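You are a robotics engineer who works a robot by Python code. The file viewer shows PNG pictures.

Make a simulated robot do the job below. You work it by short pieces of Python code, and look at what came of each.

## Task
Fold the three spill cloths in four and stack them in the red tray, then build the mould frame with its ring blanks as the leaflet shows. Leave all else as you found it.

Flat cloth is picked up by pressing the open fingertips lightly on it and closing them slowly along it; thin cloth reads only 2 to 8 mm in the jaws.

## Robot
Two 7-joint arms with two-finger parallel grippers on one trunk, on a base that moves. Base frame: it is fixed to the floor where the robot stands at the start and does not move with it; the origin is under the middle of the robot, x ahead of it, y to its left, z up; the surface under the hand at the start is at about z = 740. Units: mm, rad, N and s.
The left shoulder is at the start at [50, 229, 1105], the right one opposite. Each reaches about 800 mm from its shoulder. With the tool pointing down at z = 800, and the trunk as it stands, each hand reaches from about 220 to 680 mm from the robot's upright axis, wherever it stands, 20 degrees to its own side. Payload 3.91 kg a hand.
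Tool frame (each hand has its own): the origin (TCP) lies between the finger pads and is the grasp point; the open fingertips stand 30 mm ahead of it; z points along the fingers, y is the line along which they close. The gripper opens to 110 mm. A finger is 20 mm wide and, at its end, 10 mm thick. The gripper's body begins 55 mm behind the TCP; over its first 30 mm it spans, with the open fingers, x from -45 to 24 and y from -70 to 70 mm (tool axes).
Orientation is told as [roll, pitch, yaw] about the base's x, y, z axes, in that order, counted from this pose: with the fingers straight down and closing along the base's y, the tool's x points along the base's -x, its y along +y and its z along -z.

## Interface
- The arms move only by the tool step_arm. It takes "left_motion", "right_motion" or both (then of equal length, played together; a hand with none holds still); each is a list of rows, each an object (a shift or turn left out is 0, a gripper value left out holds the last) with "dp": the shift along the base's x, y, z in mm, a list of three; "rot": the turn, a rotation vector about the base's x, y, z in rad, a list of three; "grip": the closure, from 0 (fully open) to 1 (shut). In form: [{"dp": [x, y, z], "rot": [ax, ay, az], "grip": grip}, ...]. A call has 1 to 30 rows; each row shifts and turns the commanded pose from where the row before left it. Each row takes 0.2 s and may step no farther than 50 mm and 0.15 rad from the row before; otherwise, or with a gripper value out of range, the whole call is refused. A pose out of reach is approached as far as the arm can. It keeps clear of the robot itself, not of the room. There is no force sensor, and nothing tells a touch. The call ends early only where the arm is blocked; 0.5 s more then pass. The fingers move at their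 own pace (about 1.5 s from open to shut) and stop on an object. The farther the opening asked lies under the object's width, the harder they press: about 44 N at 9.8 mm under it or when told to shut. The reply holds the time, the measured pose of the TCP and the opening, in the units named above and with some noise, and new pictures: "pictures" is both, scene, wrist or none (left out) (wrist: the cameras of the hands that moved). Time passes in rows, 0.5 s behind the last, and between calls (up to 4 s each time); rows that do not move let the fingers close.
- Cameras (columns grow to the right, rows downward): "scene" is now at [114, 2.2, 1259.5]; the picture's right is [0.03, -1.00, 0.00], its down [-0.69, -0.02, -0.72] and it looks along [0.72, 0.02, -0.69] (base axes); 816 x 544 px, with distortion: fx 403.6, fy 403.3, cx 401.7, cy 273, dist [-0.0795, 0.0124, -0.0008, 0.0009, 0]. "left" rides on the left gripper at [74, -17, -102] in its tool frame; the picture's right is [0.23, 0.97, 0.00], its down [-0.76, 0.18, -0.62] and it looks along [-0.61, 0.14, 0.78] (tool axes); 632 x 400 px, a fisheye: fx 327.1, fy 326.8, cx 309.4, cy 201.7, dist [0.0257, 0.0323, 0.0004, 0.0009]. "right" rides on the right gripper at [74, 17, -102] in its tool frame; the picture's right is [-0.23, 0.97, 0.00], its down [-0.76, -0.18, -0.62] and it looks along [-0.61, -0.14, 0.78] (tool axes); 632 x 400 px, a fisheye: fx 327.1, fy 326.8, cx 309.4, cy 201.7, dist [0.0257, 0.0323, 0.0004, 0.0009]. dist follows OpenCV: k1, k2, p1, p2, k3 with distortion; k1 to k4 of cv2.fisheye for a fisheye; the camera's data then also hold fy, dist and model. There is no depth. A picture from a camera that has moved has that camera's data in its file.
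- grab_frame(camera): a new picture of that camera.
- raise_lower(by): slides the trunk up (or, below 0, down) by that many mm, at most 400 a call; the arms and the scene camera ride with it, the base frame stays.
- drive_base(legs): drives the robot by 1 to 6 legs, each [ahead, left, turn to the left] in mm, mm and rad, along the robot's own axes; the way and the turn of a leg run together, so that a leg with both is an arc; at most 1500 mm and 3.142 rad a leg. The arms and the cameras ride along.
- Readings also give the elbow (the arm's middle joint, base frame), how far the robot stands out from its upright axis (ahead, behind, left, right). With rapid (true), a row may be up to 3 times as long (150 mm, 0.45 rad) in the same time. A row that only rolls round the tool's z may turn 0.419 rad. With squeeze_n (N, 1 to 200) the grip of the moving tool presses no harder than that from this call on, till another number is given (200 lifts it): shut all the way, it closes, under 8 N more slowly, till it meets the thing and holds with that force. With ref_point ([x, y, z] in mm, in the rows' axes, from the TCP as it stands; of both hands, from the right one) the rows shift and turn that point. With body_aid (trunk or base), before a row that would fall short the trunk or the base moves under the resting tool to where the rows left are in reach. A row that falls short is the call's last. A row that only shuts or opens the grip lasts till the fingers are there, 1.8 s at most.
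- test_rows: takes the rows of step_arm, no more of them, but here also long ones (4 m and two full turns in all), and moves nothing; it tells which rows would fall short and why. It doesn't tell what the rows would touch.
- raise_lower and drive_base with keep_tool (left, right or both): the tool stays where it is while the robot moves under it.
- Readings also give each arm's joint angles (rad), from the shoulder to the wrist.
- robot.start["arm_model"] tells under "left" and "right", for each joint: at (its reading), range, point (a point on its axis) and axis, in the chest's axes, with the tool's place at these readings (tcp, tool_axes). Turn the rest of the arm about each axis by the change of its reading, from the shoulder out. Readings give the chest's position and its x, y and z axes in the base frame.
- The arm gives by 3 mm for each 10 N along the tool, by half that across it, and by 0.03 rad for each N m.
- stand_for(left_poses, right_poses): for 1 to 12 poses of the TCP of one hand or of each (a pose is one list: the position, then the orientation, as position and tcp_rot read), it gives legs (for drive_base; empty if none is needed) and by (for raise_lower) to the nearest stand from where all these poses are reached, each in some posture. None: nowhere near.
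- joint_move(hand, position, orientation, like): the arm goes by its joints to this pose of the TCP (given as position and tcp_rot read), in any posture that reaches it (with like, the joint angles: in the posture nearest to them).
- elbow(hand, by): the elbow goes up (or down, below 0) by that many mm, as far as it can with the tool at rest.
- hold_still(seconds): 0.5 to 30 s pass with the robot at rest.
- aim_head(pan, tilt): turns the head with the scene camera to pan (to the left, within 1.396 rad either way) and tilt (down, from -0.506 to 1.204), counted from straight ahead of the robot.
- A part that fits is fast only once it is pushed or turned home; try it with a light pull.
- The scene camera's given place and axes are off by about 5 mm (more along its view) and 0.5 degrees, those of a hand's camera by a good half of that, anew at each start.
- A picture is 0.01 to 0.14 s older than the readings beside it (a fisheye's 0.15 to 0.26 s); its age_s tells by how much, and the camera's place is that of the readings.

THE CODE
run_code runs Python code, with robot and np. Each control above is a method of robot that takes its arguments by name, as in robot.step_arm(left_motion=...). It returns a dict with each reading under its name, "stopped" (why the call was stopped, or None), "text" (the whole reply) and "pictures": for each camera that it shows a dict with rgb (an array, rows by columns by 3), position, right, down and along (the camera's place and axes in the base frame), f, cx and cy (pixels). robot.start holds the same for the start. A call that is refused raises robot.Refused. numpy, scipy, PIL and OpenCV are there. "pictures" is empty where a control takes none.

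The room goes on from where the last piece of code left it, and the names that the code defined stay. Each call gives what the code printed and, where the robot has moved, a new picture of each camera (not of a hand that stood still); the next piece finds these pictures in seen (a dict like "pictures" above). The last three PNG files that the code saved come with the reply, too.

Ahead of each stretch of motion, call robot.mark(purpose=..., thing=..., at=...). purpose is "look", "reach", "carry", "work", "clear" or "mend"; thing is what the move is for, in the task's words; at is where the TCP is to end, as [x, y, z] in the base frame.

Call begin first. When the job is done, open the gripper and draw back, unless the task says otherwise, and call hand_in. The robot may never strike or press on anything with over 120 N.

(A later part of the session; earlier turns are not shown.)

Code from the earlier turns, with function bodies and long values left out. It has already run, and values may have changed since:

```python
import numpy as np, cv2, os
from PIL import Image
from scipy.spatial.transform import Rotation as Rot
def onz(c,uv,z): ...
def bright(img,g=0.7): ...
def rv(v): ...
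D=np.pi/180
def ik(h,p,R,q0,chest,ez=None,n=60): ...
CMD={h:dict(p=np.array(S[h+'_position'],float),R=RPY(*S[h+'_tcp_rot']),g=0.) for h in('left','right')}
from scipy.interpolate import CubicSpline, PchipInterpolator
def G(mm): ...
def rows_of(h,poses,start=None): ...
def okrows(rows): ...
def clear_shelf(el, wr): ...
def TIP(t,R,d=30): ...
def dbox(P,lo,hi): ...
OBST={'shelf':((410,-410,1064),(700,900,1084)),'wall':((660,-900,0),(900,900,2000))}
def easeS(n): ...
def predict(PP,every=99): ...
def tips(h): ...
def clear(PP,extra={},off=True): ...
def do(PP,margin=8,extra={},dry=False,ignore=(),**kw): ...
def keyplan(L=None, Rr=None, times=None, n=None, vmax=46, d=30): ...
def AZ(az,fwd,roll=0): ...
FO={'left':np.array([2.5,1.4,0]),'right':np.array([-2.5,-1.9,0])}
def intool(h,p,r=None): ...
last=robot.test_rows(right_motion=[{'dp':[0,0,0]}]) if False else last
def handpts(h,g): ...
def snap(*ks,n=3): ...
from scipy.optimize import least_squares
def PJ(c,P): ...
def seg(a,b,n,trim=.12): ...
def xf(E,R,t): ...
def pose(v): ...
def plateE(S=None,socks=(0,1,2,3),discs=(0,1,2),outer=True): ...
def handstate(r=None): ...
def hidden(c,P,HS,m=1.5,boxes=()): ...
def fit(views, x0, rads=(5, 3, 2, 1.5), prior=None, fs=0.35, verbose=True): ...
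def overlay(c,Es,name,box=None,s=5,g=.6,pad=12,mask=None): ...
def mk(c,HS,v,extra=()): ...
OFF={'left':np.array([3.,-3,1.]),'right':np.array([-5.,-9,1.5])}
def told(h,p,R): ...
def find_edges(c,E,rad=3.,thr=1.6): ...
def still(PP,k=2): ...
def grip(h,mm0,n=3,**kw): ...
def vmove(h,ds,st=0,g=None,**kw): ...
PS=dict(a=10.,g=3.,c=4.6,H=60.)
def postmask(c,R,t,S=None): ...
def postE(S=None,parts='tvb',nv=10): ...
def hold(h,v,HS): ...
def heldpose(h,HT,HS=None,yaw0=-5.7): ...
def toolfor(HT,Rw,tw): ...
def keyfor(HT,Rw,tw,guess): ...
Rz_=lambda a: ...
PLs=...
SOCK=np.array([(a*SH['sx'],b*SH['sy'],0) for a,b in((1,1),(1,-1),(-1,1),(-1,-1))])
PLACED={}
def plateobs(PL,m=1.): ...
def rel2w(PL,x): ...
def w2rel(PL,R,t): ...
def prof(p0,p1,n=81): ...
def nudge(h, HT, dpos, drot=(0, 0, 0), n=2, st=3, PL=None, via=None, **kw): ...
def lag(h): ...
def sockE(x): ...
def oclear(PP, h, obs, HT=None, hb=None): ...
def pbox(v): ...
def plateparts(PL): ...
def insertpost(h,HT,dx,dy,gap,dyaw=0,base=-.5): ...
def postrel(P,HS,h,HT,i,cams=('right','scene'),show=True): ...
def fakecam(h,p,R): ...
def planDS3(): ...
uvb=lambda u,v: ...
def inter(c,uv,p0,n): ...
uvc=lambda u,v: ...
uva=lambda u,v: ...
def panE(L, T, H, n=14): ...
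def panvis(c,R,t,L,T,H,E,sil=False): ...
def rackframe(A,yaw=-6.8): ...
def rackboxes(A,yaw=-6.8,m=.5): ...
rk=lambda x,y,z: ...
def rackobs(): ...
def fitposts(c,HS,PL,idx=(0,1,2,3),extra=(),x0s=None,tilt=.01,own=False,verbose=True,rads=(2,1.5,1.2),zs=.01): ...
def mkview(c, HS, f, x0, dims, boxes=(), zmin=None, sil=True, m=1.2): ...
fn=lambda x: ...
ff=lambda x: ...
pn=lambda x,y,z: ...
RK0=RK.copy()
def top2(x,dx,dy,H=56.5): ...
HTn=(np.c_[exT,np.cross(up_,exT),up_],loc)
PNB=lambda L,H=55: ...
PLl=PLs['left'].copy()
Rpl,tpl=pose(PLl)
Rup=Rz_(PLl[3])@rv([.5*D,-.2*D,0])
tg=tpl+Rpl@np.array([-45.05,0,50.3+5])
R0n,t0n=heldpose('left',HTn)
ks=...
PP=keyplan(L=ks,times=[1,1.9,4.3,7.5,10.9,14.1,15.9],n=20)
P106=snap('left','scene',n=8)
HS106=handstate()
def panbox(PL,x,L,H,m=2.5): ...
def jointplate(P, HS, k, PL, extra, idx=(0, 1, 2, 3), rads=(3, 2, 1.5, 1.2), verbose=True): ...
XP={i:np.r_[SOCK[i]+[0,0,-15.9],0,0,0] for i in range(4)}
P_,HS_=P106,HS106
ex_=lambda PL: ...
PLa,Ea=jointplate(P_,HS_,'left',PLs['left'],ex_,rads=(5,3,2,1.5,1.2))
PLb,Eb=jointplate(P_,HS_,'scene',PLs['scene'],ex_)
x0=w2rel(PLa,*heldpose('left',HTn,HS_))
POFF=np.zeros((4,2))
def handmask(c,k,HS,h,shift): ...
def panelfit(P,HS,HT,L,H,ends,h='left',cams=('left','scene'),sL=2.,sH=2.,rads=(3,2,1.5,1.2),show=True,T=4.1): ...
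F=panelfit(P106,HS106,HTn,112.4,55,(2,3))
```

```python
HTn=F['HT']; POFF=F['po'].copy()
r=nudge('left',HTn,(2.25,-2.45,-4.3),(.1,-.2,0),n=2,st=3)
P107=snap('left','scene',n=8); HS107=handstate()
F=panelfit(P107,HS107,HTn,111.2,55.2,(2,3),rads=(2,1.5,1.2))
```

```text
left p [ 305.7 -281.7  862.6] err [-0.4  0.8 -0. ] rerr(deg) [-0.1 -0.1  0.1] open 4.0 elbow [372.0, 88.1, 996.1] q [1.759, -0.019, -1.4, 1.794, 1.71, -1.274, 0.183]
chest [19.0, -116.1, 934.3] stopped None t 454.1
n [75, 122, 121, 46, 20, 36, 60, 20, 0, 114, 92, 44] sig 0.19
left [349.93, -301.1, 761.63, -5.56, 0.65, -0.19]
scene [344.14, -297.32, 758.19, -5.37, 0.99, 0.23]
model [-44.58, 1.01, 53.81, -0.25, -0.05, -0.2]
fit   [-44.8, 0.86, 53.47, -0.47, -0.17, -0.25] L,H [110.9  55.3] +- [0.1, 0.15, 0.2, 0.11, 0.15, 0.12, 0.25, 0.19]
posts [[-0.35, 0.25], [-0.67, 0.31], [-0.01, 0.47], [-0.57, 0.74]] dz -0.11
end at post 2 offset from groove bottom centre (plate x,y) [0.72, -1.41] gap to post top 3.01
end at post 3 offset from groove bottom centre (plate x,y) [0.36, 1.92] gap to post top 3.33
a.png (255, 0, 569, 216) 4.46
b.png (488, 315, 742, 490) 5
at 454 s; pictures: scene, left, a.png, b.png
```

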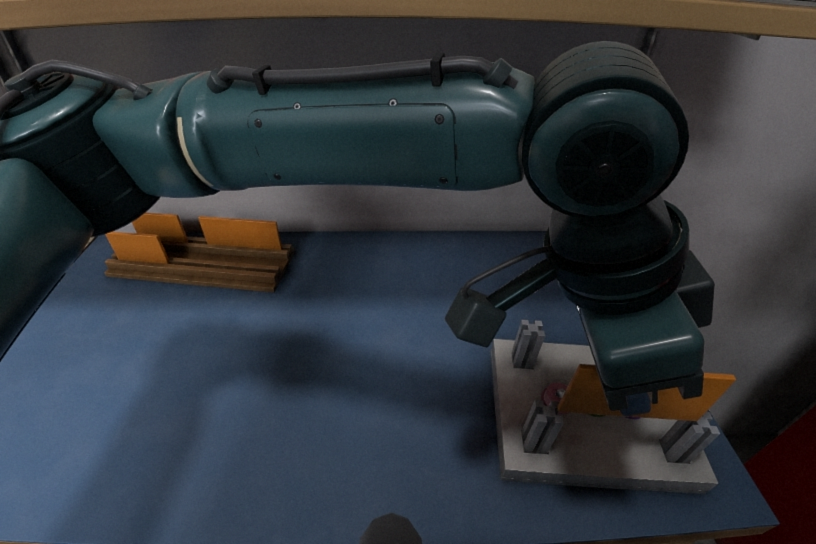

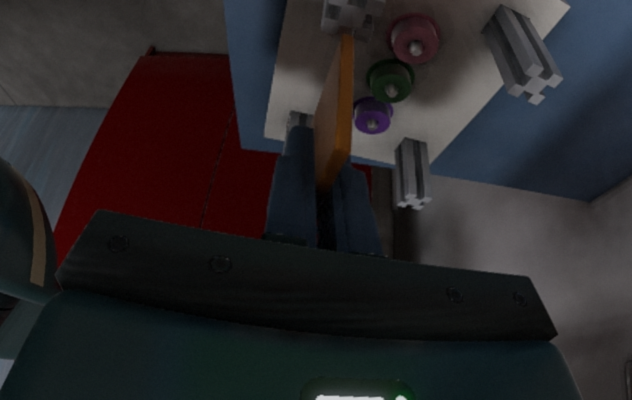

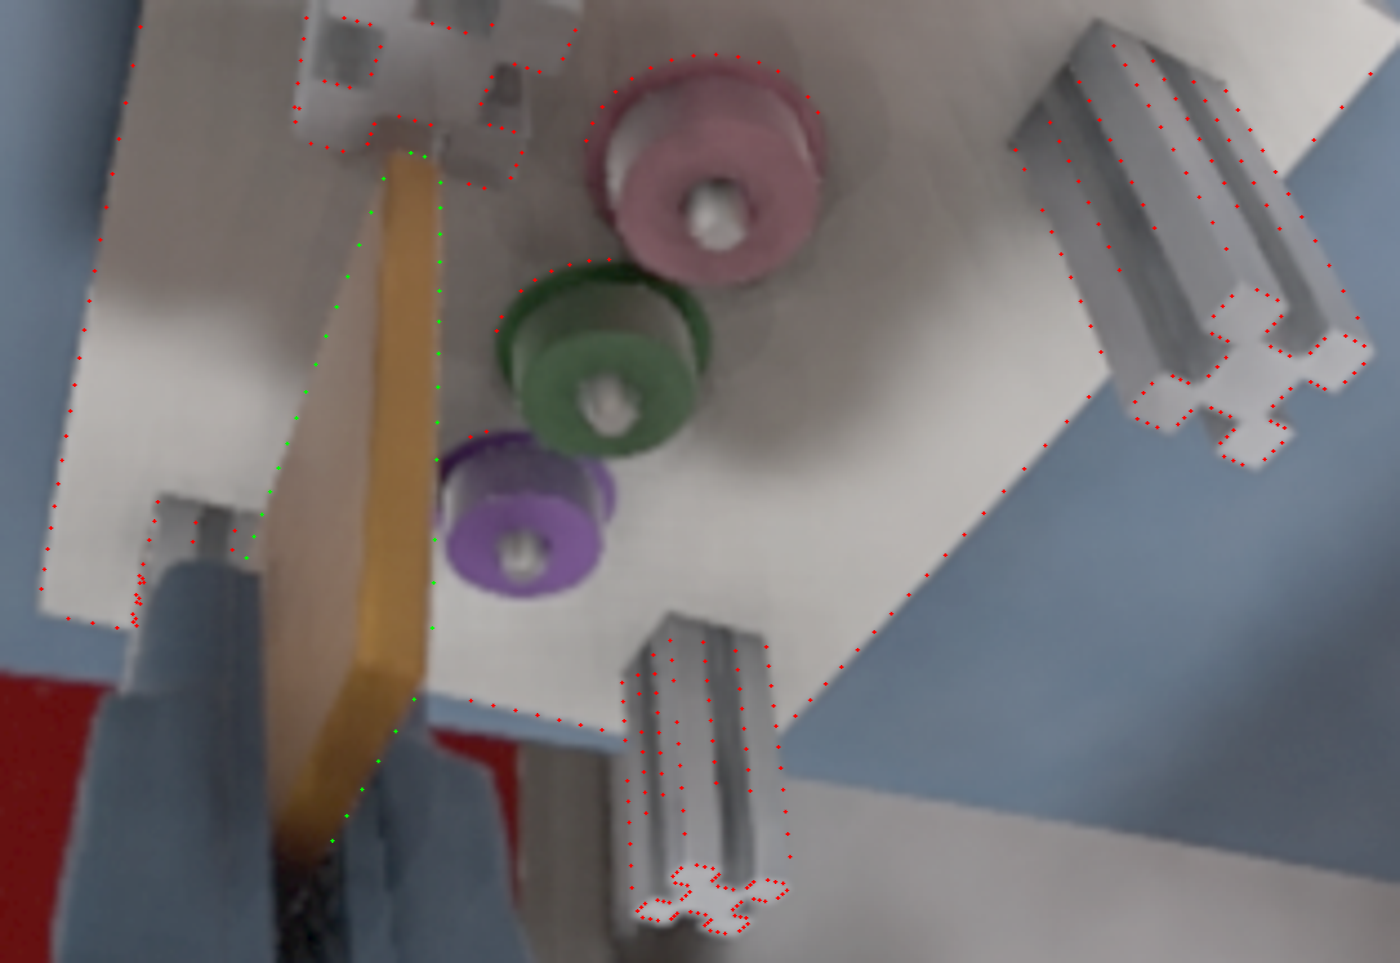

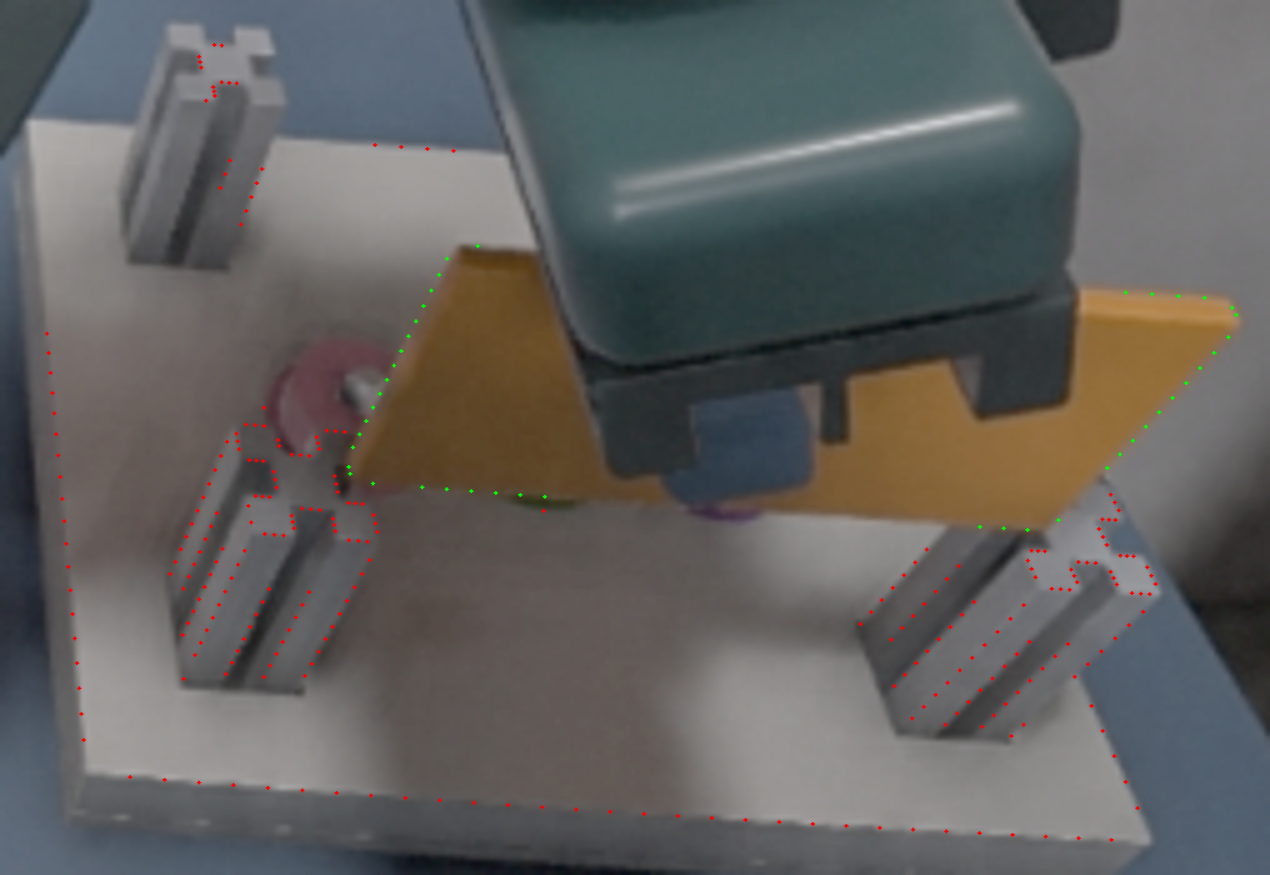

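```python
def insertpanel(HT,dx,dy,gap,drot=(0,0,0),thing='long panel',base=-.5):
    h='left'; robot.mark(purpose='carry',thing=thing,at=(CMD[h]['p']+[dx,dy,-gap-50.3]).tolist())
    dz=-(gap+3.5); a=max(gap-1.6,.3)/-dz
    r=nudge(h,HT,(dx,dy,dz),drot,via=[(.7,a*.5),(1,a),(1,a+(1-a)*.45),(1,1)],st=0)
    if lag(h)[2]-base<1.3:
        r=nudge(h,HT,(0,0,-42),via=[(1,s_) for s_ in(.08,.24,.46,.68,.88,1)],st=0)
        if lag(h)[2]-base<1.6:
            r=nudge(h,HT,(0,0,-9),via=[(1,.4),(1,.75),(1,1)],st=1); return True
    return False
HTn=F['HT']; POFF=F['po'].copy()
ok=insertpanel(HTn,-.5,-.2,3.2,(0,0,.15)); print(ok)
P108=snap('left','scene',n=6); HS108=handstate()
print('panel by the arm',np.round(w2rel(PLs['left'],*heldpose('left',HTn)),2))
```

```text
left p [ 304.7 -281.7  856. ] err [-0.8  1.   0.1] rerr(deg) [-0.1 -0.1 -0.1] open 4.0 elbow [372.9, 88.0, 993.0] q [1.751, -0.019, -1.41, 1.803, 1.696, -1.265, 0.188]
chest [19.0, -116.1, 934.3] stopped None t 455.2
left p [ 305.  -282.   813.9] err [-0.5  0.7 -0. ] rerr(deg) [-0.  -0.2 -0. ] open 4.0 elbow [376.3, 89.1, 970.0] q [1.682, -0.017, -1.489, 1.834, 1.606, -1.206, 0.206]
chest [19.0, -116.1, 934.3] stopped None t 456.7
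left p [ 304.9 -282.   809.8] err [-0.6  0.7  4.9] rerr(deg) [-0.6 -0.1 -0.1] open 4.0 elbow [376.9, 90.0, 967.0] q [1.67, -0.012, -1.497, 1.843, 1.59, -1.19, 0.208]
chest [18.7, -115.8, 934.5] stopped None t 457.6
True
panel by the arm [-45.7  -0.6   0.8  -0.5  -0.7  -0.4]
at 458 s; pictures: scene, left
```

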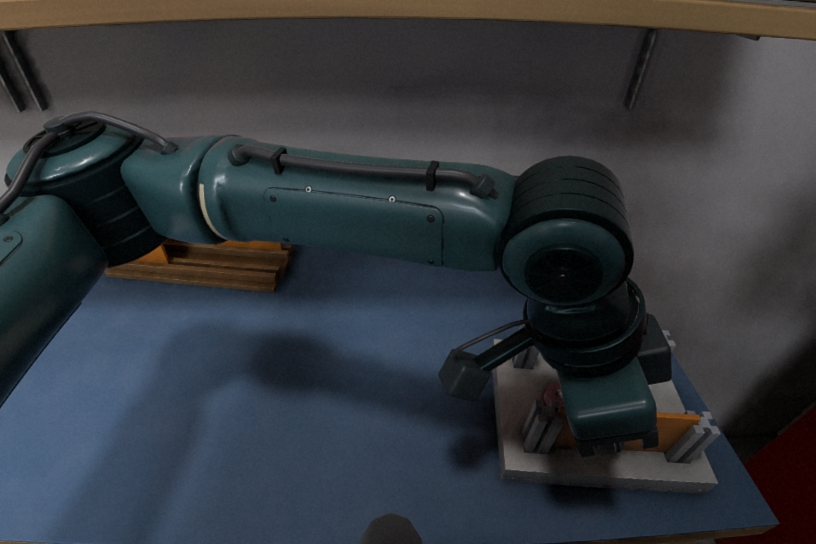

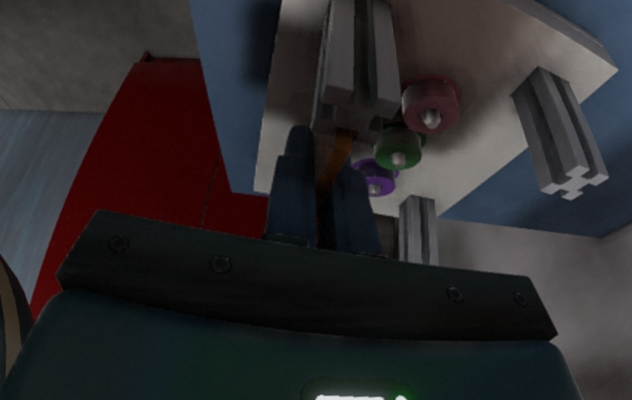

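```python
print([(j['range']) for j in robot.start['arm_model']['left']['joints']] if 'joints' in robot.start['arm_model']['left'] else robot.start['arm_model']['left'])
PLACED['longnear']=((-47.2,-55.5,0),(-42.9,55.5,55.3))
RK=RK0.copy(); Rrk=Rz_(-6.9)
PAN={'fl':(72.2,-188,111),'ns':(20.5,-54.7,78.3),'fs':(72.2,-55.3,78.3)}
def RT(az,lean,tilt): return rv(-tilt*D*Rrk[:,1])@AZ(az,lean)
def azplan(keys,times,n=None,h='left'):
    # keys: tip x,y,z, az, lean, tilt, opening; interpolated in these terms
    t0=tips(h); z=CMD[h]['R'][:,2]; lean0=np.degrees(np.arccos(-z[2])); az0=np.degrees(np.arctan2(z[1],z[0]))
    A=np.array([[*t0,az0,lean0,0,110*(1-CMD[h]['g'])]]+[list(k) for k in keys],float); T=np.r_[0,times]/times[-1]
    E0=Rot.from_matrix(CMD[h]['R']@RT(*A[0,3:6]).T).as_rotvec()
    for k in([n] if n else range(4,60)):
        ss=easeS(k); X=PchipInterpolator(T,A)(ss); rows=[]
        for s_,x in zip(ss,X):
            R=rv(E0*np.clip(1-(s_-T[2])/(T[3]-T[2]),0,1))@RT(*x[3:6]); rows.append((x[:3]-R[:,2]*30,R,G(x[6])))
        if n or okrows(rows_of(h,rows)): break
    return {h:rows}
RF=RT(83.1,42,3); pg=told('left',rk(72.2-10,-188-42,76),RF); print(pg)
t0=tips('left'); z=CMD['left']['R'][:,2]; a0=np.degrees(np.arctan2(z[1],z[0])); print(t0,a0)
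sv=dict(CMD['left']); CMD['left']=dict(p=sv['p']+[0,0,4.9],R=sv['R'],g=G(20))
keys=[(t0[0],t0[1]+3,805,a0,25,0,20),(t0[0]+2,t0[1]+16,828,a0,25,0,22),(335,-215,836,-70,28,0,24),(400,-110,828,-20,36,0,28),(490,-20,820,35,40,1,30),(560,45,815,72,42,3,30),(*pg,83.1,42,3,30)]
PP=azplan(keys,[1.3,2.6,6.5,13.5,21,26,28.5]); print(len(PP['left']))
o=oclear(PP,'left',{**plateparts(PLs['left']),**rackobs()}); predict(PP,every=4)
do(PP,margin=10,dry=True)
CMD['left']=sv
```

```text
{'at': [2.40943, 0.72222, -1.6338, 1.59977, 2.25706, -2.01463, 1.02224], 'range': [[-1.15192, 2.96706], [-0.40143, 2.56563], [-2.56563, 2.56563], [0.03491, 2.51327], [-2.86234, 2.86234], [-2.00713, 2.00713], [-3.00197, 3.00197]], 'point': [[50.0, 164.6, 0.0], [50.0, 229.0, 0.0], [96.6, 290.5, 51.9], [215.2, 419.0, 182.0], [271.0, 358.1, 234.9], [367.5, 201.5, 323.0], [367.5, 201.3, 268.0]], 'axis': [[0.0, -1.0, 0.0], [-0.7437, 0.0, 0.6685], [-0.5015, -0.6611, -0.558], [0.7144, 0.0473, -0.6981], [-0.4732, 0.7677, -0.4322], [-0.8515, -0.5244, 0.0009], [-0.0009, 0.003, 1.0]], 'slides': [False, False, False, False, False, False, False], 'tcp': [367.7, 200.9, 133.0], 'tool_axes': [[-1.0, -0.0034, -0.0009], [-0.0034, 1.0, -0.003], [0.0009, -0.003, -1.0]]}
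[581.6  63.6 815.1]
[ 304.6 -295.   777.6] -94.37196847144672
32
{('hand', 'plate'): (18.9, 0), ('hand', 'rings'): (14.1, 0), ('hand', 'pins'): (19.9, 0), ('hand', 'post2'): (16.0, 5), ('hand', 'longnear'): (6.4, 0), ('hand', 'fl'): (7.0, 29)}
left 3 [ 307.7 -265.6  855.4] e0 elb [374.7 106.2 988. ] wr [ 313.9 -185.5 1027.6] shelf 24 [1.73, 0.04, -1.4, 1.86, 1.69, -1.26, 0.19]
left 7 [ 330.3 -201.4  862.5] e0 elb [ 365.   174.7 1004.6] wr [ 299.6 -117.6 1030.2] shelf 14 [1.79, 0.26, -1.42, 2.09, 1.56, -1.25, 0.68]
left 11 [ 357.1 -143.6  857.7] e0 elb [ 349.5  218.9 1015. ] wr [ 281.8  -74.  1017.6] shelf 17 [1.84, 0.41, -1.48, 2.26, 1.36, -1.32, 1.19]
left 15 [390.7 -95.7 851.3] e0 elb [ 344.3  226.  1023. ] wr [ 281.2  -67.3 1003.9] shelf 17 [1.88, 0.44, -1.57, 2.29, 1.23, -1.52, 1.64]
left 19 [434.8 -58.7 846.3] e0 elb [ 349.4  210.6 1025.3] wr [318.3 -86.8 993.7] shelf 11 [1.89, 0.38, -1.65, 2.15, 1.22, -1.72, 1.97]
left 23 [488.7 -20.1 841.4] e0 elb [ 357.   193.2 1018.1] wr [ 394.5 -103.1  984. ] shelf 9 [1.86, 0.32, -1.72, 1.87, 1.24, -1.88, 2.2]
left 27 [550.7  24.7 837.1] e0 elb [ 365.8  171.7 1003.8] wr [502.3 -94.8 976.7] shelf 14 [1.81, 0.25, -1.77, 1.45, 1.27, -1.98, 2.34]
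left 31 [578.1  43.8 837.3] e0 elb [370.3 154.6 996.4] wr [555.5 -81.5 978.3] shelf 18 [1.79, 0.2, -1.78, 1.2, 1.28, -2.0, 2.34]
left forearm-shelf room 9
{'left shelf': (35, 23), 'left wall': (32, 31), 'left zmin': (781, 0), 'left forearm': (9, 21)}
32 rows: every row is in reach
NOT OK ['left forearm'] True
at 458 s; pictures: scene
```

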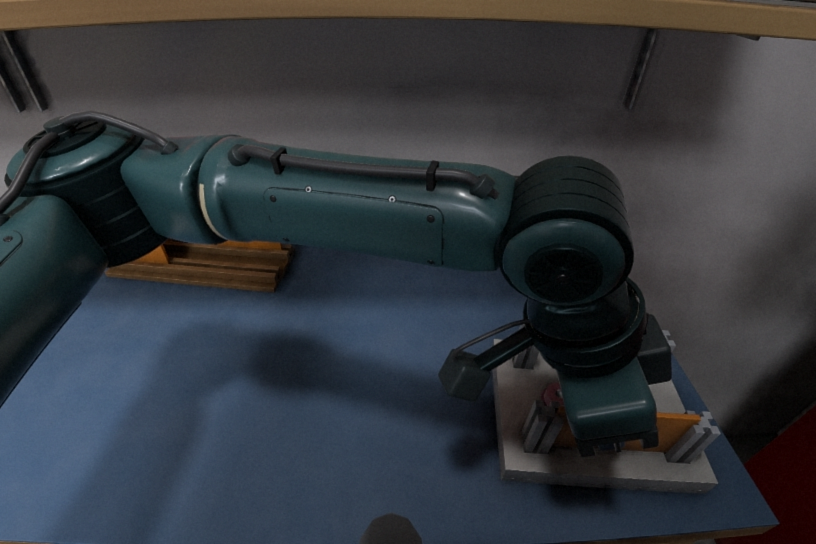

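```python
sv=dict(CMD['left']); CMD['left']=dict(p=sv['p']+[0,0,4.9],R=sv['R'],g=G(20))
def qs(PP,h='left'):
    ch=np.array(last['chest position'],float); q=np.array(last[h+'_joint angles']); Q=[]; room=[]; es=[]
    for p,R,g in PP[h]:
        q,e,pts=ik(h,p,R,q,ch); Q.append(q.copy()); room.append(clear_shelf(pts[3],pts[5])); es.append(e)
    return np.array(Q),np.array(room),np.array(es)
for lean in (36,39,42):
  for tilt in (3,7):
    R_=RT(83.1,lean,tilt); pg=told('left',rk(72.2-2-28*np.tan(tilt*D),-262,36),R_); gp=told('left',rk(72.2-22*np.tan(tilt*D),-188,28),R_)
    keys=[(t0[0],t0[1]+3,805,a0,25,0,20),(t0[0]+2,t0[1]+16,828,a0,25,0,22),(330,-200,830,-72,28,0,24),(410,-90,790,-20,33,0,28),(500,-20,778,35,lean-2,1,30),(560,8,775,72,lean,tilt,30),(*pg,83.1,lean,tilt,30),(*gp,83.1,lean,tilt,22)]
    PP=azplan(keys,[1.3,2.6,6.5,13.5,21,26,28.5,31.5],n=36); Q,room,es=qs(PP)
    print(lean,tilt,'q6 min %.2f'%Q[:,5].min(),'at grasp %.2f'%Q[-1,5],'room %.0f'%room.min(),room.argmin(),'e %.1f'%es.max()); oclear(PP,'left',{k:v for k,v in rackobs().items() if k in('wall','rack','fs','ns')})
CMD['left']=sv
# room at the plate's far slot, at the moment of entry
for lean in (33,36,39,42):
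  out=[]
  for tilt in (0,4,8):
    R_=rv(-tilt*D*Rz_(-5.6)[:,1])@AZ(-95.6,lean); piv=tpl+Rpl@np.array([45.05,0,53.3]); tp=piv+rv(-tilt*D*Rz_(-5.6)[:,1])@np.array([0,0,22.])
    W=handpts('left',G(4))@R_.T+TIP(told('left',tp,R_),R_)-OFF['left']; out.append(round(float(dbox(W,*OBST['shelf']))))
  print('lean',lean,'shelf room for tilt 0,4,8',out)
```

```text
36 3 q6 min -1.96 at grasp -1.89 room 21 7 e 0.0
{('hand', 'rack'): (3.0, 35), ('hand', 'wall'): (10.6, 35)}
36 7 q6 min -1.94 at grasp -1.87 room 21 7 e 0.0
{('hand', 'rack'): (1.6, 35), ('hand', 'wall'): (18.2, 35)}
39 3 q6 min -1.99 at grasp -1.92 room 21 7 e 0.0
{('hand', 'rack'): (2.6, 35), ('hand', 'wall'): (11.0, 35)}
39 7 q6 min -1.97 at grasp -1.90 room 21 7 e 0.0
{('hand', 'rack'): (1.2, 35), ('hand', 'wall'): (18.5, 35)}
42 3 q6 min -2.01 at grasp -1.94 room 21 7 e 0.0
{('hand', 'rack'): (2.2, 35), ('hand', 'wall'): (11.4, 35)}
42 7 q6 min -2.01 at grasp -1.93 room 21 7 e 0.0
{('hand', 'rack'): (0.8, 35), ('hand', 'wall'): (18.8, 35)}
lean 33 shelf room for tilt 0,4,8 [0, 0, 9]
lean 36 shelf room for tilt 0,4,8 [1, 6, 13]
lean 39 shelf room for tilt 0,4,8 [8, 11, 18]
lean 42 shelf room for tilt 0,4,8 [15, 18, 23]
at 458 s; pictures: none, as the robot has not moved
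```

```python
robot.mark(purpose='clear',thing='long panel',at=[307,-266,855])
r=vmove('left',[(0,0,4.9)],quiet=True)
r=vmove('left',[(0,0,0)],g=G(20),quiet=True)
t0=tips('left'); R_=RT(83.1,35,4); pg=told('left',rk(72.2-6,-264,39),R_); print(pg)
keys=[(t0[0],t0[1]+3,805,a0,25,0,20),(t0[0]+2,t0[1]+16,829,a0,25,0,22),(330,-195,831,-72,27,0,24),(410,-85,792,-20,31,0,28),(500,-15,780,35,34,1,32),(558,12,777,70,35,3,32),(*pg,83.1,35,4,32)]
PP=azplan(keys,[1.3,2.6,6.5,13.5,21,26,28.5]); print(len(PP['left']))
Q,room,es=qs(PP); print('q6',Q[:,5].min(),'room',room.min())
o=oclear(PP,'left',{**plateparts(PLs['left']),**rackobs()})
assert min(v[0] for v in o.values())>5.5 and len(PP['left'])<=34
robot.mark(purpose='reach',thing='long panel',at=PP['left'][-1][0].tolist())
do(PP,margin=12)
P109=snap('left','scene',n=6); HS109=handstate()
```

```text
[581.5  29.6 777.9]
29
q6 -1.9403628038062433 room 20.225428613271987
{('hand', 'plate'): (19.2, 0), ('hand', 'rings'): (14.3, 0), ('hand', 'pins'): (20.0, 0), ('hand', 'post2'): (12.3, 4), ('hand', 'longnear'): (6.4, 0), ('hand', 'rack'): (19.2, 28), ('hand', 'fl'): (14.3, 28)}
{'left wall': (33, 28), 'left zmin': (769, 26), 'left forearm': (20, 6)}
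29 rows: every row is in reach
left p [576.4  13.1 801.9] err [-1.4  0.4 -0.5] rerr(deg) [ 0.1 -0.3  0.1] open 32.0 elbow [371.1, 140.9, 1001.0] q [1.803, 0.15, -1.887, 1.197, 1.44, -1.831, 2.435]
chest [19.2, -116.1, 935.7] stopped None t 465.0
at 465 s; pictures: scene, left
```

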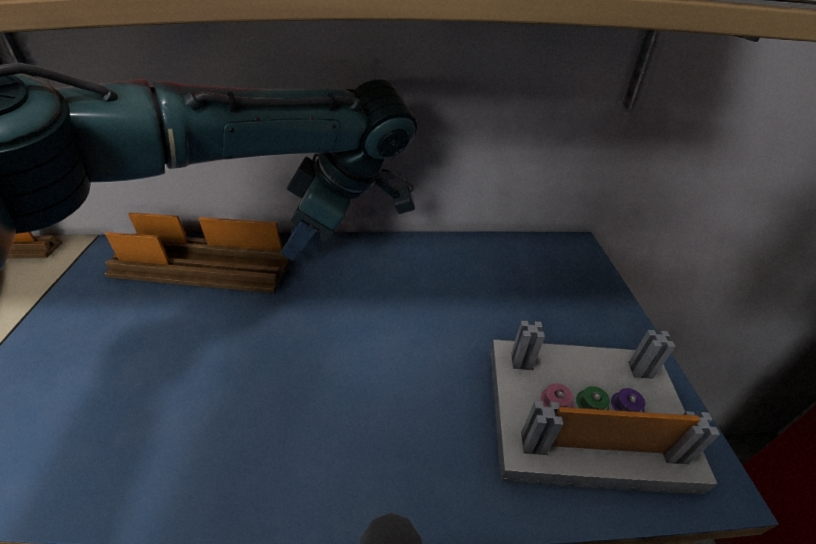

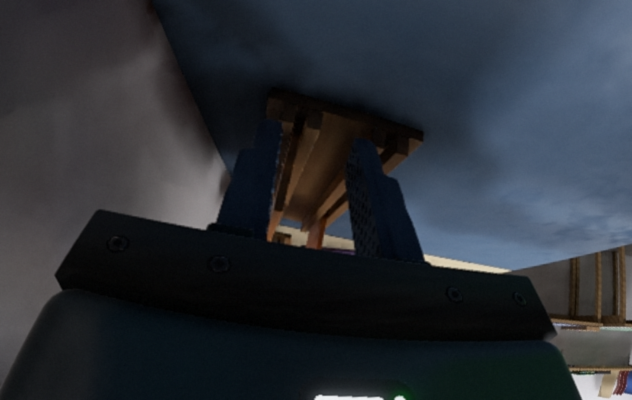

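```python
c=P109['left']
def rackE():
    L=[seg((0,-258,0),(92,-258,0),20,.03),seg((0,-258,0),(0,-258,6),2,.3),seg((92,-258,0),(92,-258,6),2,.3),seg((0,-258,6),(92,-258,6),20,.03)]
    for a,b in((8.5,16.8),(24.3,32.5),(60,68.6),(75.8,84)): L+=[seg((a,-258,18),(b,-258,18),3,.1),seg((a,-258,18),(a,-100,18),14,0),seg((b,-258,18),(b,-100,18),14,0)]
    return np.concatenate(L)
overlay(c,[xf(rackE(),Rrk,RK),xf(panE(111,4.1,55.2),Rrk,rk(72.2,-188,6.5))],'b.png',box=(215,75,445,265),s=6,g=.42)
Image.fromarray(bright(c['rgb'],.42)).crop((215,75,445,265)).resize((230*6,190*6),Image.BICUBIC).save('a.png')
```

```text
b.png (215, 75, 445, 265) 6
at 465 s; pictures: b.png, a.png
```

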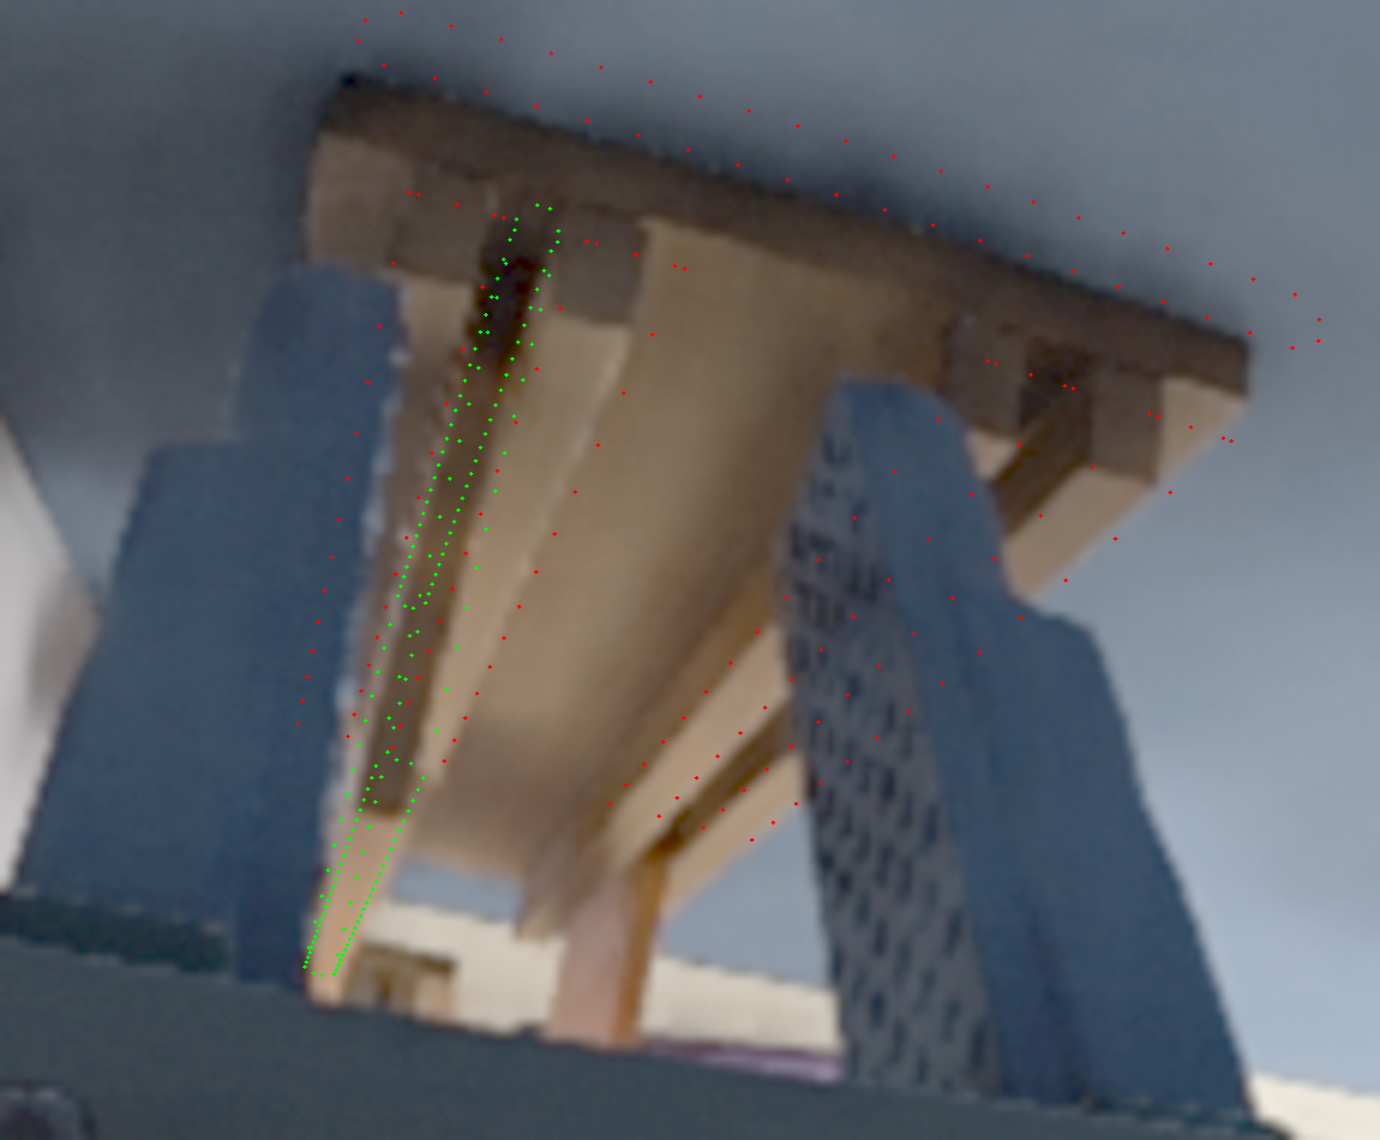

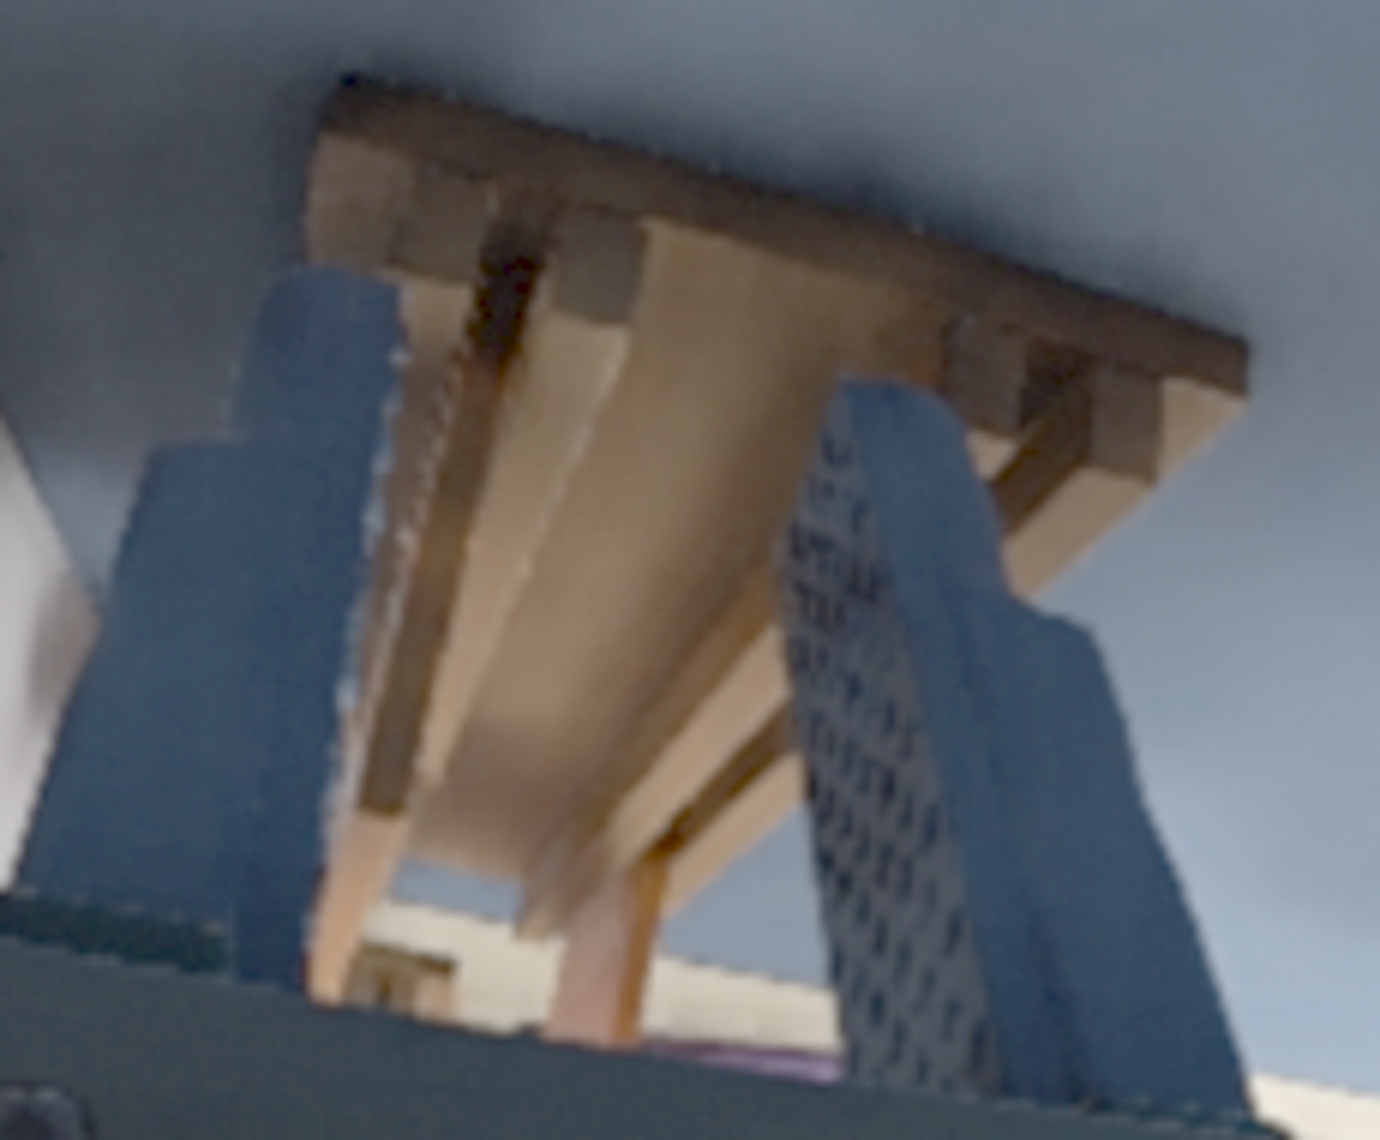

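```python
uvq=lambda u,v:(215+(u+.5)/6-.5,75+(v+.5)/6-.5)
obs=np.array([uvq(*p) for p in [(345,75),(320,130),(1250,342),(1248,398),(1158,487),(1088,470),(1163,378),(632,325),(548,312),(645,218),(470,288),(388,272),(382,815),(518,255),(650,865)]])
def mod(x):
    ox,oy,oz,W,s1,w,rw,b,hr,e=x; s2=W-s1; E=-258
    Pm=[(W,E,0),(W,E,b),(0,E,0),(0,E,b),(s1-w/2-rw,E,hr),(s1-w/2,E,hr),(s1-w/2-rw,E,b),(s2-w/2-rw,E,hr),(s2-w/2,E,hr),(s2-w/2-rw,E,b),(s2+w/2,E,hr),(s2+w/2+rw,E,hr),(s2,E+e,b+55.2),(s2,E+e,b),(s1,E+e+111+38,hr-4)]
    return np.array(Pm)@Rrk.T+[ox,oy,oz]
x0=np.r_[RK,90,20,7,8,6,18,10]
wt=np.ones((15,1)); wt[-1]=.1; wt[-2]=.5
s=least_squares(lambda x:np.r_[((PJ(c,mod(x))-obs)*wt).ravel(),(x-x0)/[30,30,3,3,3,2,2,2,2,2]*.4],x0)
print(np.round(s.x,1),np.round(np.abs(s.fun[:30]).max(),2),RK)
xr=s.x; RK1=xr[:3]; pe=RK1+Rrk@np.array([xr[3]-xr[4],-258+xr[9],0]); pc=pe+Rrk[:,1]*55.5; print('panel end',pe,'centre',pc,'was',rk(72.2,-188,0))
for uv in (uvq(0,420),uvq(95,600),(160,30),(185,80)): print('table edge',np.round(onz(c,uv,RK1[2]),1))
print(intool('left',pe+[0,0,38]))
```

```text
[550.6 301.9 741.6  88.   19.3   7.1   6.8   6.6  18.5  11.8] 1.38 [545.4 297.8 737.3]
panel end [589.3  49.2 741.6] centre [596.  104.3 741.6] was [594.5 102.5 737.3]
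table edge [658.  126.6 741.6]
table edge [654.8 190.7 741.6]
table edge [662.8   2.6 741.6]
table edge [660.   42.8 741.6]
[-19.9  -8.9  40.3]
at 465 s; pictures: none, as the robot has not moved
```

```python
RK=np.array([596.3,105.5,740.5])-Rrk@np.array([69.8,-190.5,0]); PAN={'fl':(69.8,-190.5,111),'ns':(19.8,-56,78.3),'fs':(69.8,-56,78.3)}
def azplan2(keys,times,k0,n=None,h='left'):
    A=np.array([[*tips(h),*k0,110*(1-CMD[h]['g'])]]+[list(k) for k in keys],float); T=np.r_[0,times]/times[-1]
    for k in([n] if n else range(3,60)):
        rows=[(x[:3]-RT(*x[3:6])[:,2]*30,RT(*x[3:6]),G(x[6])) for x in PchipInterpolator(T,A)(easeS(k))]
        if n or okrows(rows_of(h,rows)): break
    return {h:rows}
RF=RT(83.1,41,3); e1=told('left',rk(69.8-2,-250,35),RT(83.1,35,4))+[1,0,.3]; gp=told('left',rk(69.8-1,-190.5-3,30),RF)+[1,-.3,.4]
PP=azplan2([(*e1,83.1,35,4,30),(*gp,83.1,41,3,20)],[1,3],(83.1,35,4),n=7)
Q,room,es=qs(PP); print('q6',np.round(Q[:,5],2),'room',room.min())
ob=rackobs(); ob['wall']=(np.eye(3),np.zeros(3),np.array([656,-900,0.]),np.array([900,900,2000.])); oclear(PP,'left',ob)
robot.mark(purpose='reach',thing='long panel',at=PP['left'][-1][0].tolist())
do(still(PP,2),margin=8)
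P110=snap('left','scene',n=6); HS110=handstate(); c=P110['left']
overlay(c,[xf(panE(111,4.1,55.2),Rrk,rk(69.8,-190.5,6.5))],'b.png',box=(235,10,405,260),s=4.6,g=.42)
```

```text
q6 [-1.8 -1.8 -1.8 -1.8 -1.8 -1.8 -1.8] room 13.745002280764012
{('hand', 'rack'): (4.8, 6), ('hand', 'wall'): (13.7, 6), ('hand', 'fl'): (6.1, 6)}
{'left wall': (16, 8), 'left zmin': (764, 6), 'left forearm': (14, 0)}
9 rows: every row is in reach
left p [593.2  85.5 795.4] err [-1.3  0.9  0.1] rerr(deg) [-0.2  0.1 -0.2] open 20.5 elbow [365.9, 175.0, 1001.0] q [1.815, 0.257, -1.979, 1.215, 1.372, -1.803, 2.33]
chest [19.2, -116.0, 935.1] stopped None t 467.3
b.png (235, 10, 405, 260) 4.6
at 467 s; pictures: scene, left, b.png
```

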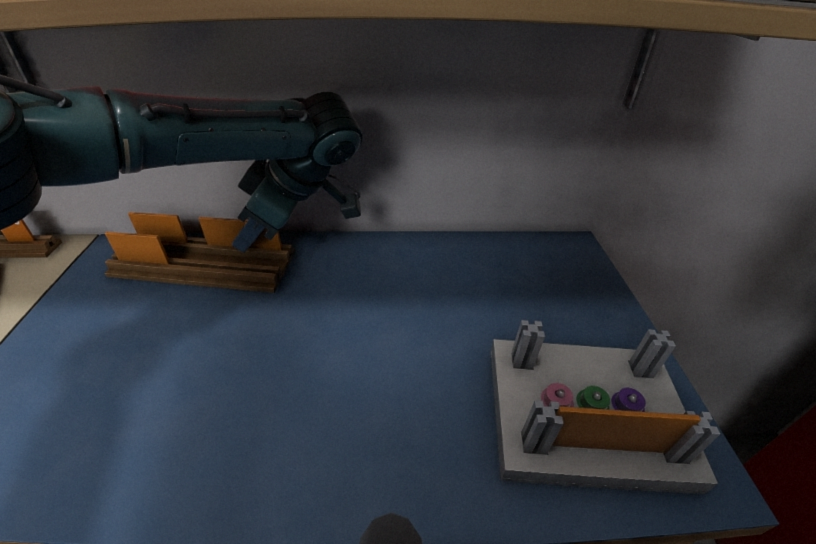

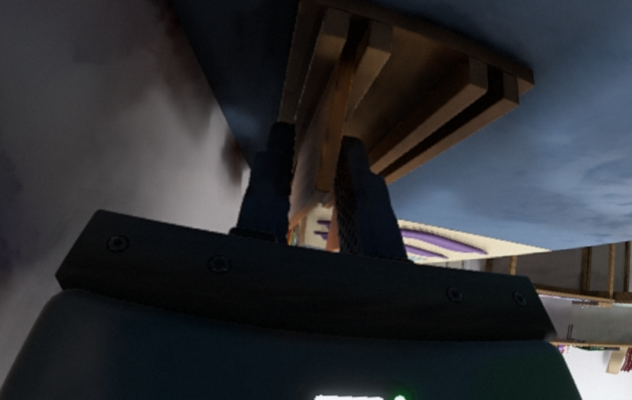

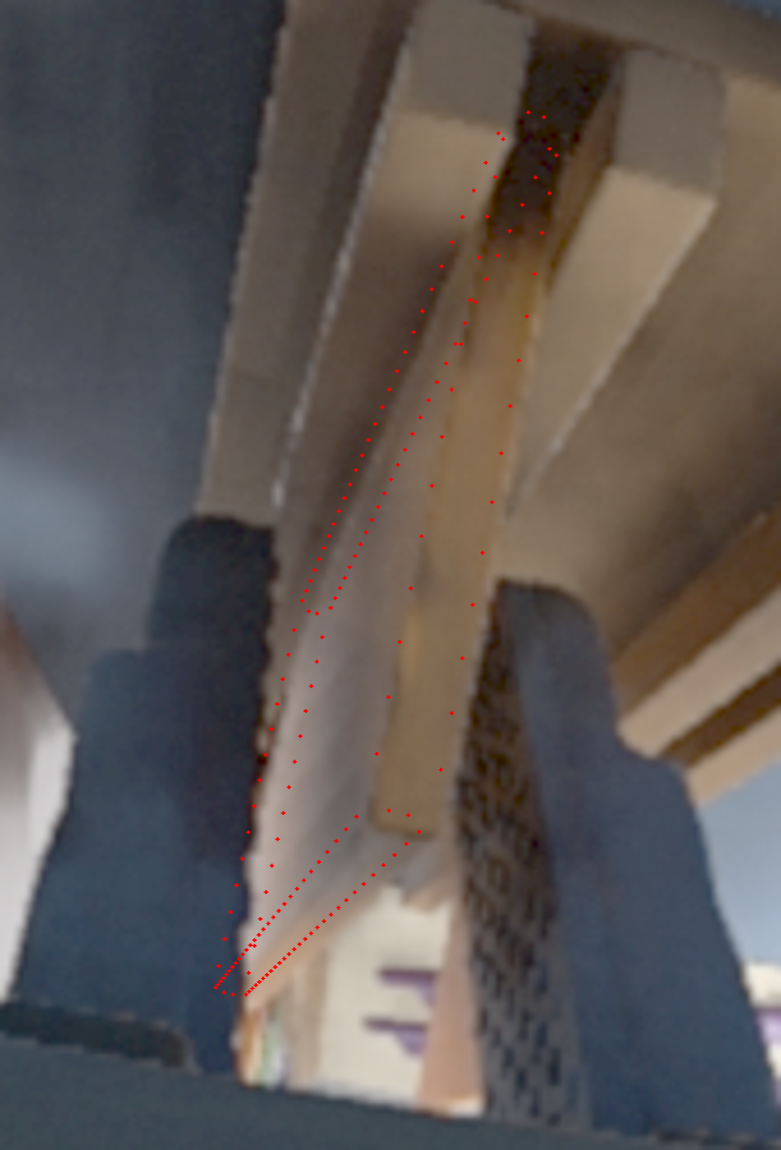

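```python
r=grip('left',18)
P111=snap('left','scene',n=5); HS111=handstate()
assert 2.5<last['left_opening']<5.5
def heldpanel(ctr,yawdeg,HS,yoff=1.6):
    tt,Rt,_=HS['left']; loc=Rt.T@(np.array(ctr,float)-tt); loc[1]=yoff
    up_=Rt.T@np.array([0,0,1.]); up_[1]=0; up_/=np.linalg.norm(up_); exT=np.array([0,1.,0])*np.sign((Rt.T@Rz_(yawdeg)[:,0])[1])
    return (np.c_[exT,np.cross(up_,exT),up_],loc)
# the panel will be turned half round, so its own x axis is taken as pointing to the robot here
HTf=heldpanel(rk(69.8,-190.5,7.2),-6.9+180,HS111); print(HTf)
def Rpan(yaw,tilt=0,tyaw=None): return rv(-tilt*D*Rz_(-6 if tyaw is None else tyaw)[:,1])@Rz_(yaw)
def panplan(HT,keys,times,k0,n=None,h='left'):
    # keys: panel origin x,y,z, yaw, tilt (about the table's y)
    R0p,t0p=heldpose(h,HT,{h:(CMD[h]['p'],CMD[h]['R'],0)}); E0=Rot.from_matrix(R0p@Rpan(*k0).T).as_rotvec()
    A=np.array([[*t0p,*k0]]+[list(k) for k in keys],float); T=np.r_[0,times]/times[-1]
    for k in([n] if n else range(3,70)):
        ss=easeS(k); rows=[(*toolfor(HT,rv(E0*np.clip(1-(s_-T[1])/(T[2]-T[1]),0,1))@Rpan(*x[3:5]),x[:3]),CMD[h]['g']) for s_,x in zip(ss,PchipInterpolator(T,A)(ss))]
        if n or okrows(rows_of(h,rows)): break
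    return {h:rows}
PLl=np.array([349.93,-301.1,761.63,-5.56,.65,-.19]); Rpl,tpl=pose(PLl); tg=tpl+Rpl@np.array([44.6,.3,50.3+6]); _,t0p=heldpose('left',HTf)
keysF=[(*(t0p+[-.7,0,14]),173.1,3),(*(t0p+[-22,-1,19]),168,3),(500,80,760,128,2),(420,40,758,70,2),(372,-30,785,22,4),(362,-130,820,-3,6),(376,-240,823,-5.56,6),(*tg,-5.56,6)]
tF=[1.3,2.8,8.5,16.2,22.8,27,30,32]
PP=panplan(HTf,keysF,tF,(173.1,3)); print(len(PP['left']))
PAN.pop('fl'); oclear({'left':PP['left'][3:]},'left',{**plateparts(PLl),**rackobs()},HTf,PNB(111)); predict(PP,every=3); print(clear(PP))
```

```text
left p [593.1  85.6 795.5] err [-1.4  1.   0.2] rerr(deg) [-0.2  0.2  0. ] open 4.1 elbow [365.9, 175.0, 1001.0] q [1.813, 0.257, -1.979, 1.213, 1.374, -1.803, 2.332]
chest [19.2, -116.0, 935.1] stopped None t 468.3
(array([[ 0. ,  0.8, -0.7],
       [ 1. ,  0. ,  0. ],
       [ 0. , -0.7, -0.8]]), array([15.9,  1.6, 49.3]))
33
{('hand', 'rack'): (20.2, 4), ('part', 'post1'): (6.3, 29), ('part', 'post0'): (4.9, 29), ('part', 'rack'): (2.3, 7)}
left 2 [586.7  85.3 812. ] e0 elb [ 362.7  180.6 1011.3] wr [562.3 -37.1 955.3] shelf 10 [1.85, 0.28, -1.97, 1.26, 1.38, -1.83, 2.33]
left 5 [535.3  79.3 812.2] e0 elb [ 342.7  226.1 1029.5] wr [476.4 -32.4 954.1] shelf 15 [1.93, 0.43, -1.97, 1.7, 1.32, -1.77, 2.33]
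left 8 [488.5  67.6 807.5] e0 elb [ 319.4  265.2 1038.8] wr [389.5 -12.8 948.4] shelf 33 [1.99, 0.57, -1.99, 2.08, 1.17, -1.64, 2.19]
left 11 [448.1  60.  806. ] e0 elb [ 288.5  307.3 1038.4] wr [324.8  23.6 945.9] shelf 63 [2.05, 0.73, -2.02, 2.35, 1.02, -1.48, 1.98]
left 14 [414.2  52.2 805.2] e7 elb [ 243.7  353.9 1024.7] wr [291.2  67.9 945.4] shelf 109 [2.09, 0.94, -2.07, 2.51, 0.91, -1.24, 1.62]
left 17 [388.1  38.5 806.8] e30 elb [ 197.6  386.6 1006.9] wr [295.4 108.2 949.3] shelf 122 [2.15, 1.13, -2.13, 2.51, 0.99, -0.95, 1.13]
left 20 [367.   13.6 820.1] e14 elb [ 182.7  392.6 1008.9] wr [294.4 117.7 960.8] shelf 114 [2.23, 1.17, -2.16, 2.51, 1.33, -0.72, 0.54]
left 23 [358.  -29.7 840.6] e0 elb [ 214.2  369.6 1033.2] wr [316.   91.7 980.6] shelf 85 [2.22, 1.03, -2.08, 2.42, 1.78, -0.64, -0.03]
left 26 [ 356.5 -109.8  867.3] e0 elb [ 279.6  303.9 1060.7] wr [ 348.2   15.7 1009.7] shelf 42 [2.13, 0.72, -1.9, 2.23, 2.06, -0.66, -0.33]
left 29 [ 372.5 -224.9  870.3] e0 elb [ 332.3  190.7 1080.8] wr [ 369.6  -99.9 1013.3] shelf 16 [2.09, 0.31, -1.84, 1.95, 2.06, -0.6, -0.23]
left 32 [ 389.5 -285.   865.4] e0 elb [ 347.4  131.2 1072.2] wr [ 386.6 -160.  1008.4] shelf 1 [2.04, 0.12, -1.82, 1.74, 2.07, -0.61, -0.24]
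left forearm-shelf room 1
{'left shelf': (14, 32), 'left wall': (16, 0), 'left bracket': (260, 22), 'left bracketv': (267, 1), 'left leaflet': (99, 0), 'left zmin': (768, 0), 'hands': (168, 32), 'left forearm': (1, 32)}
at 468 s; pictures: scene, left
```

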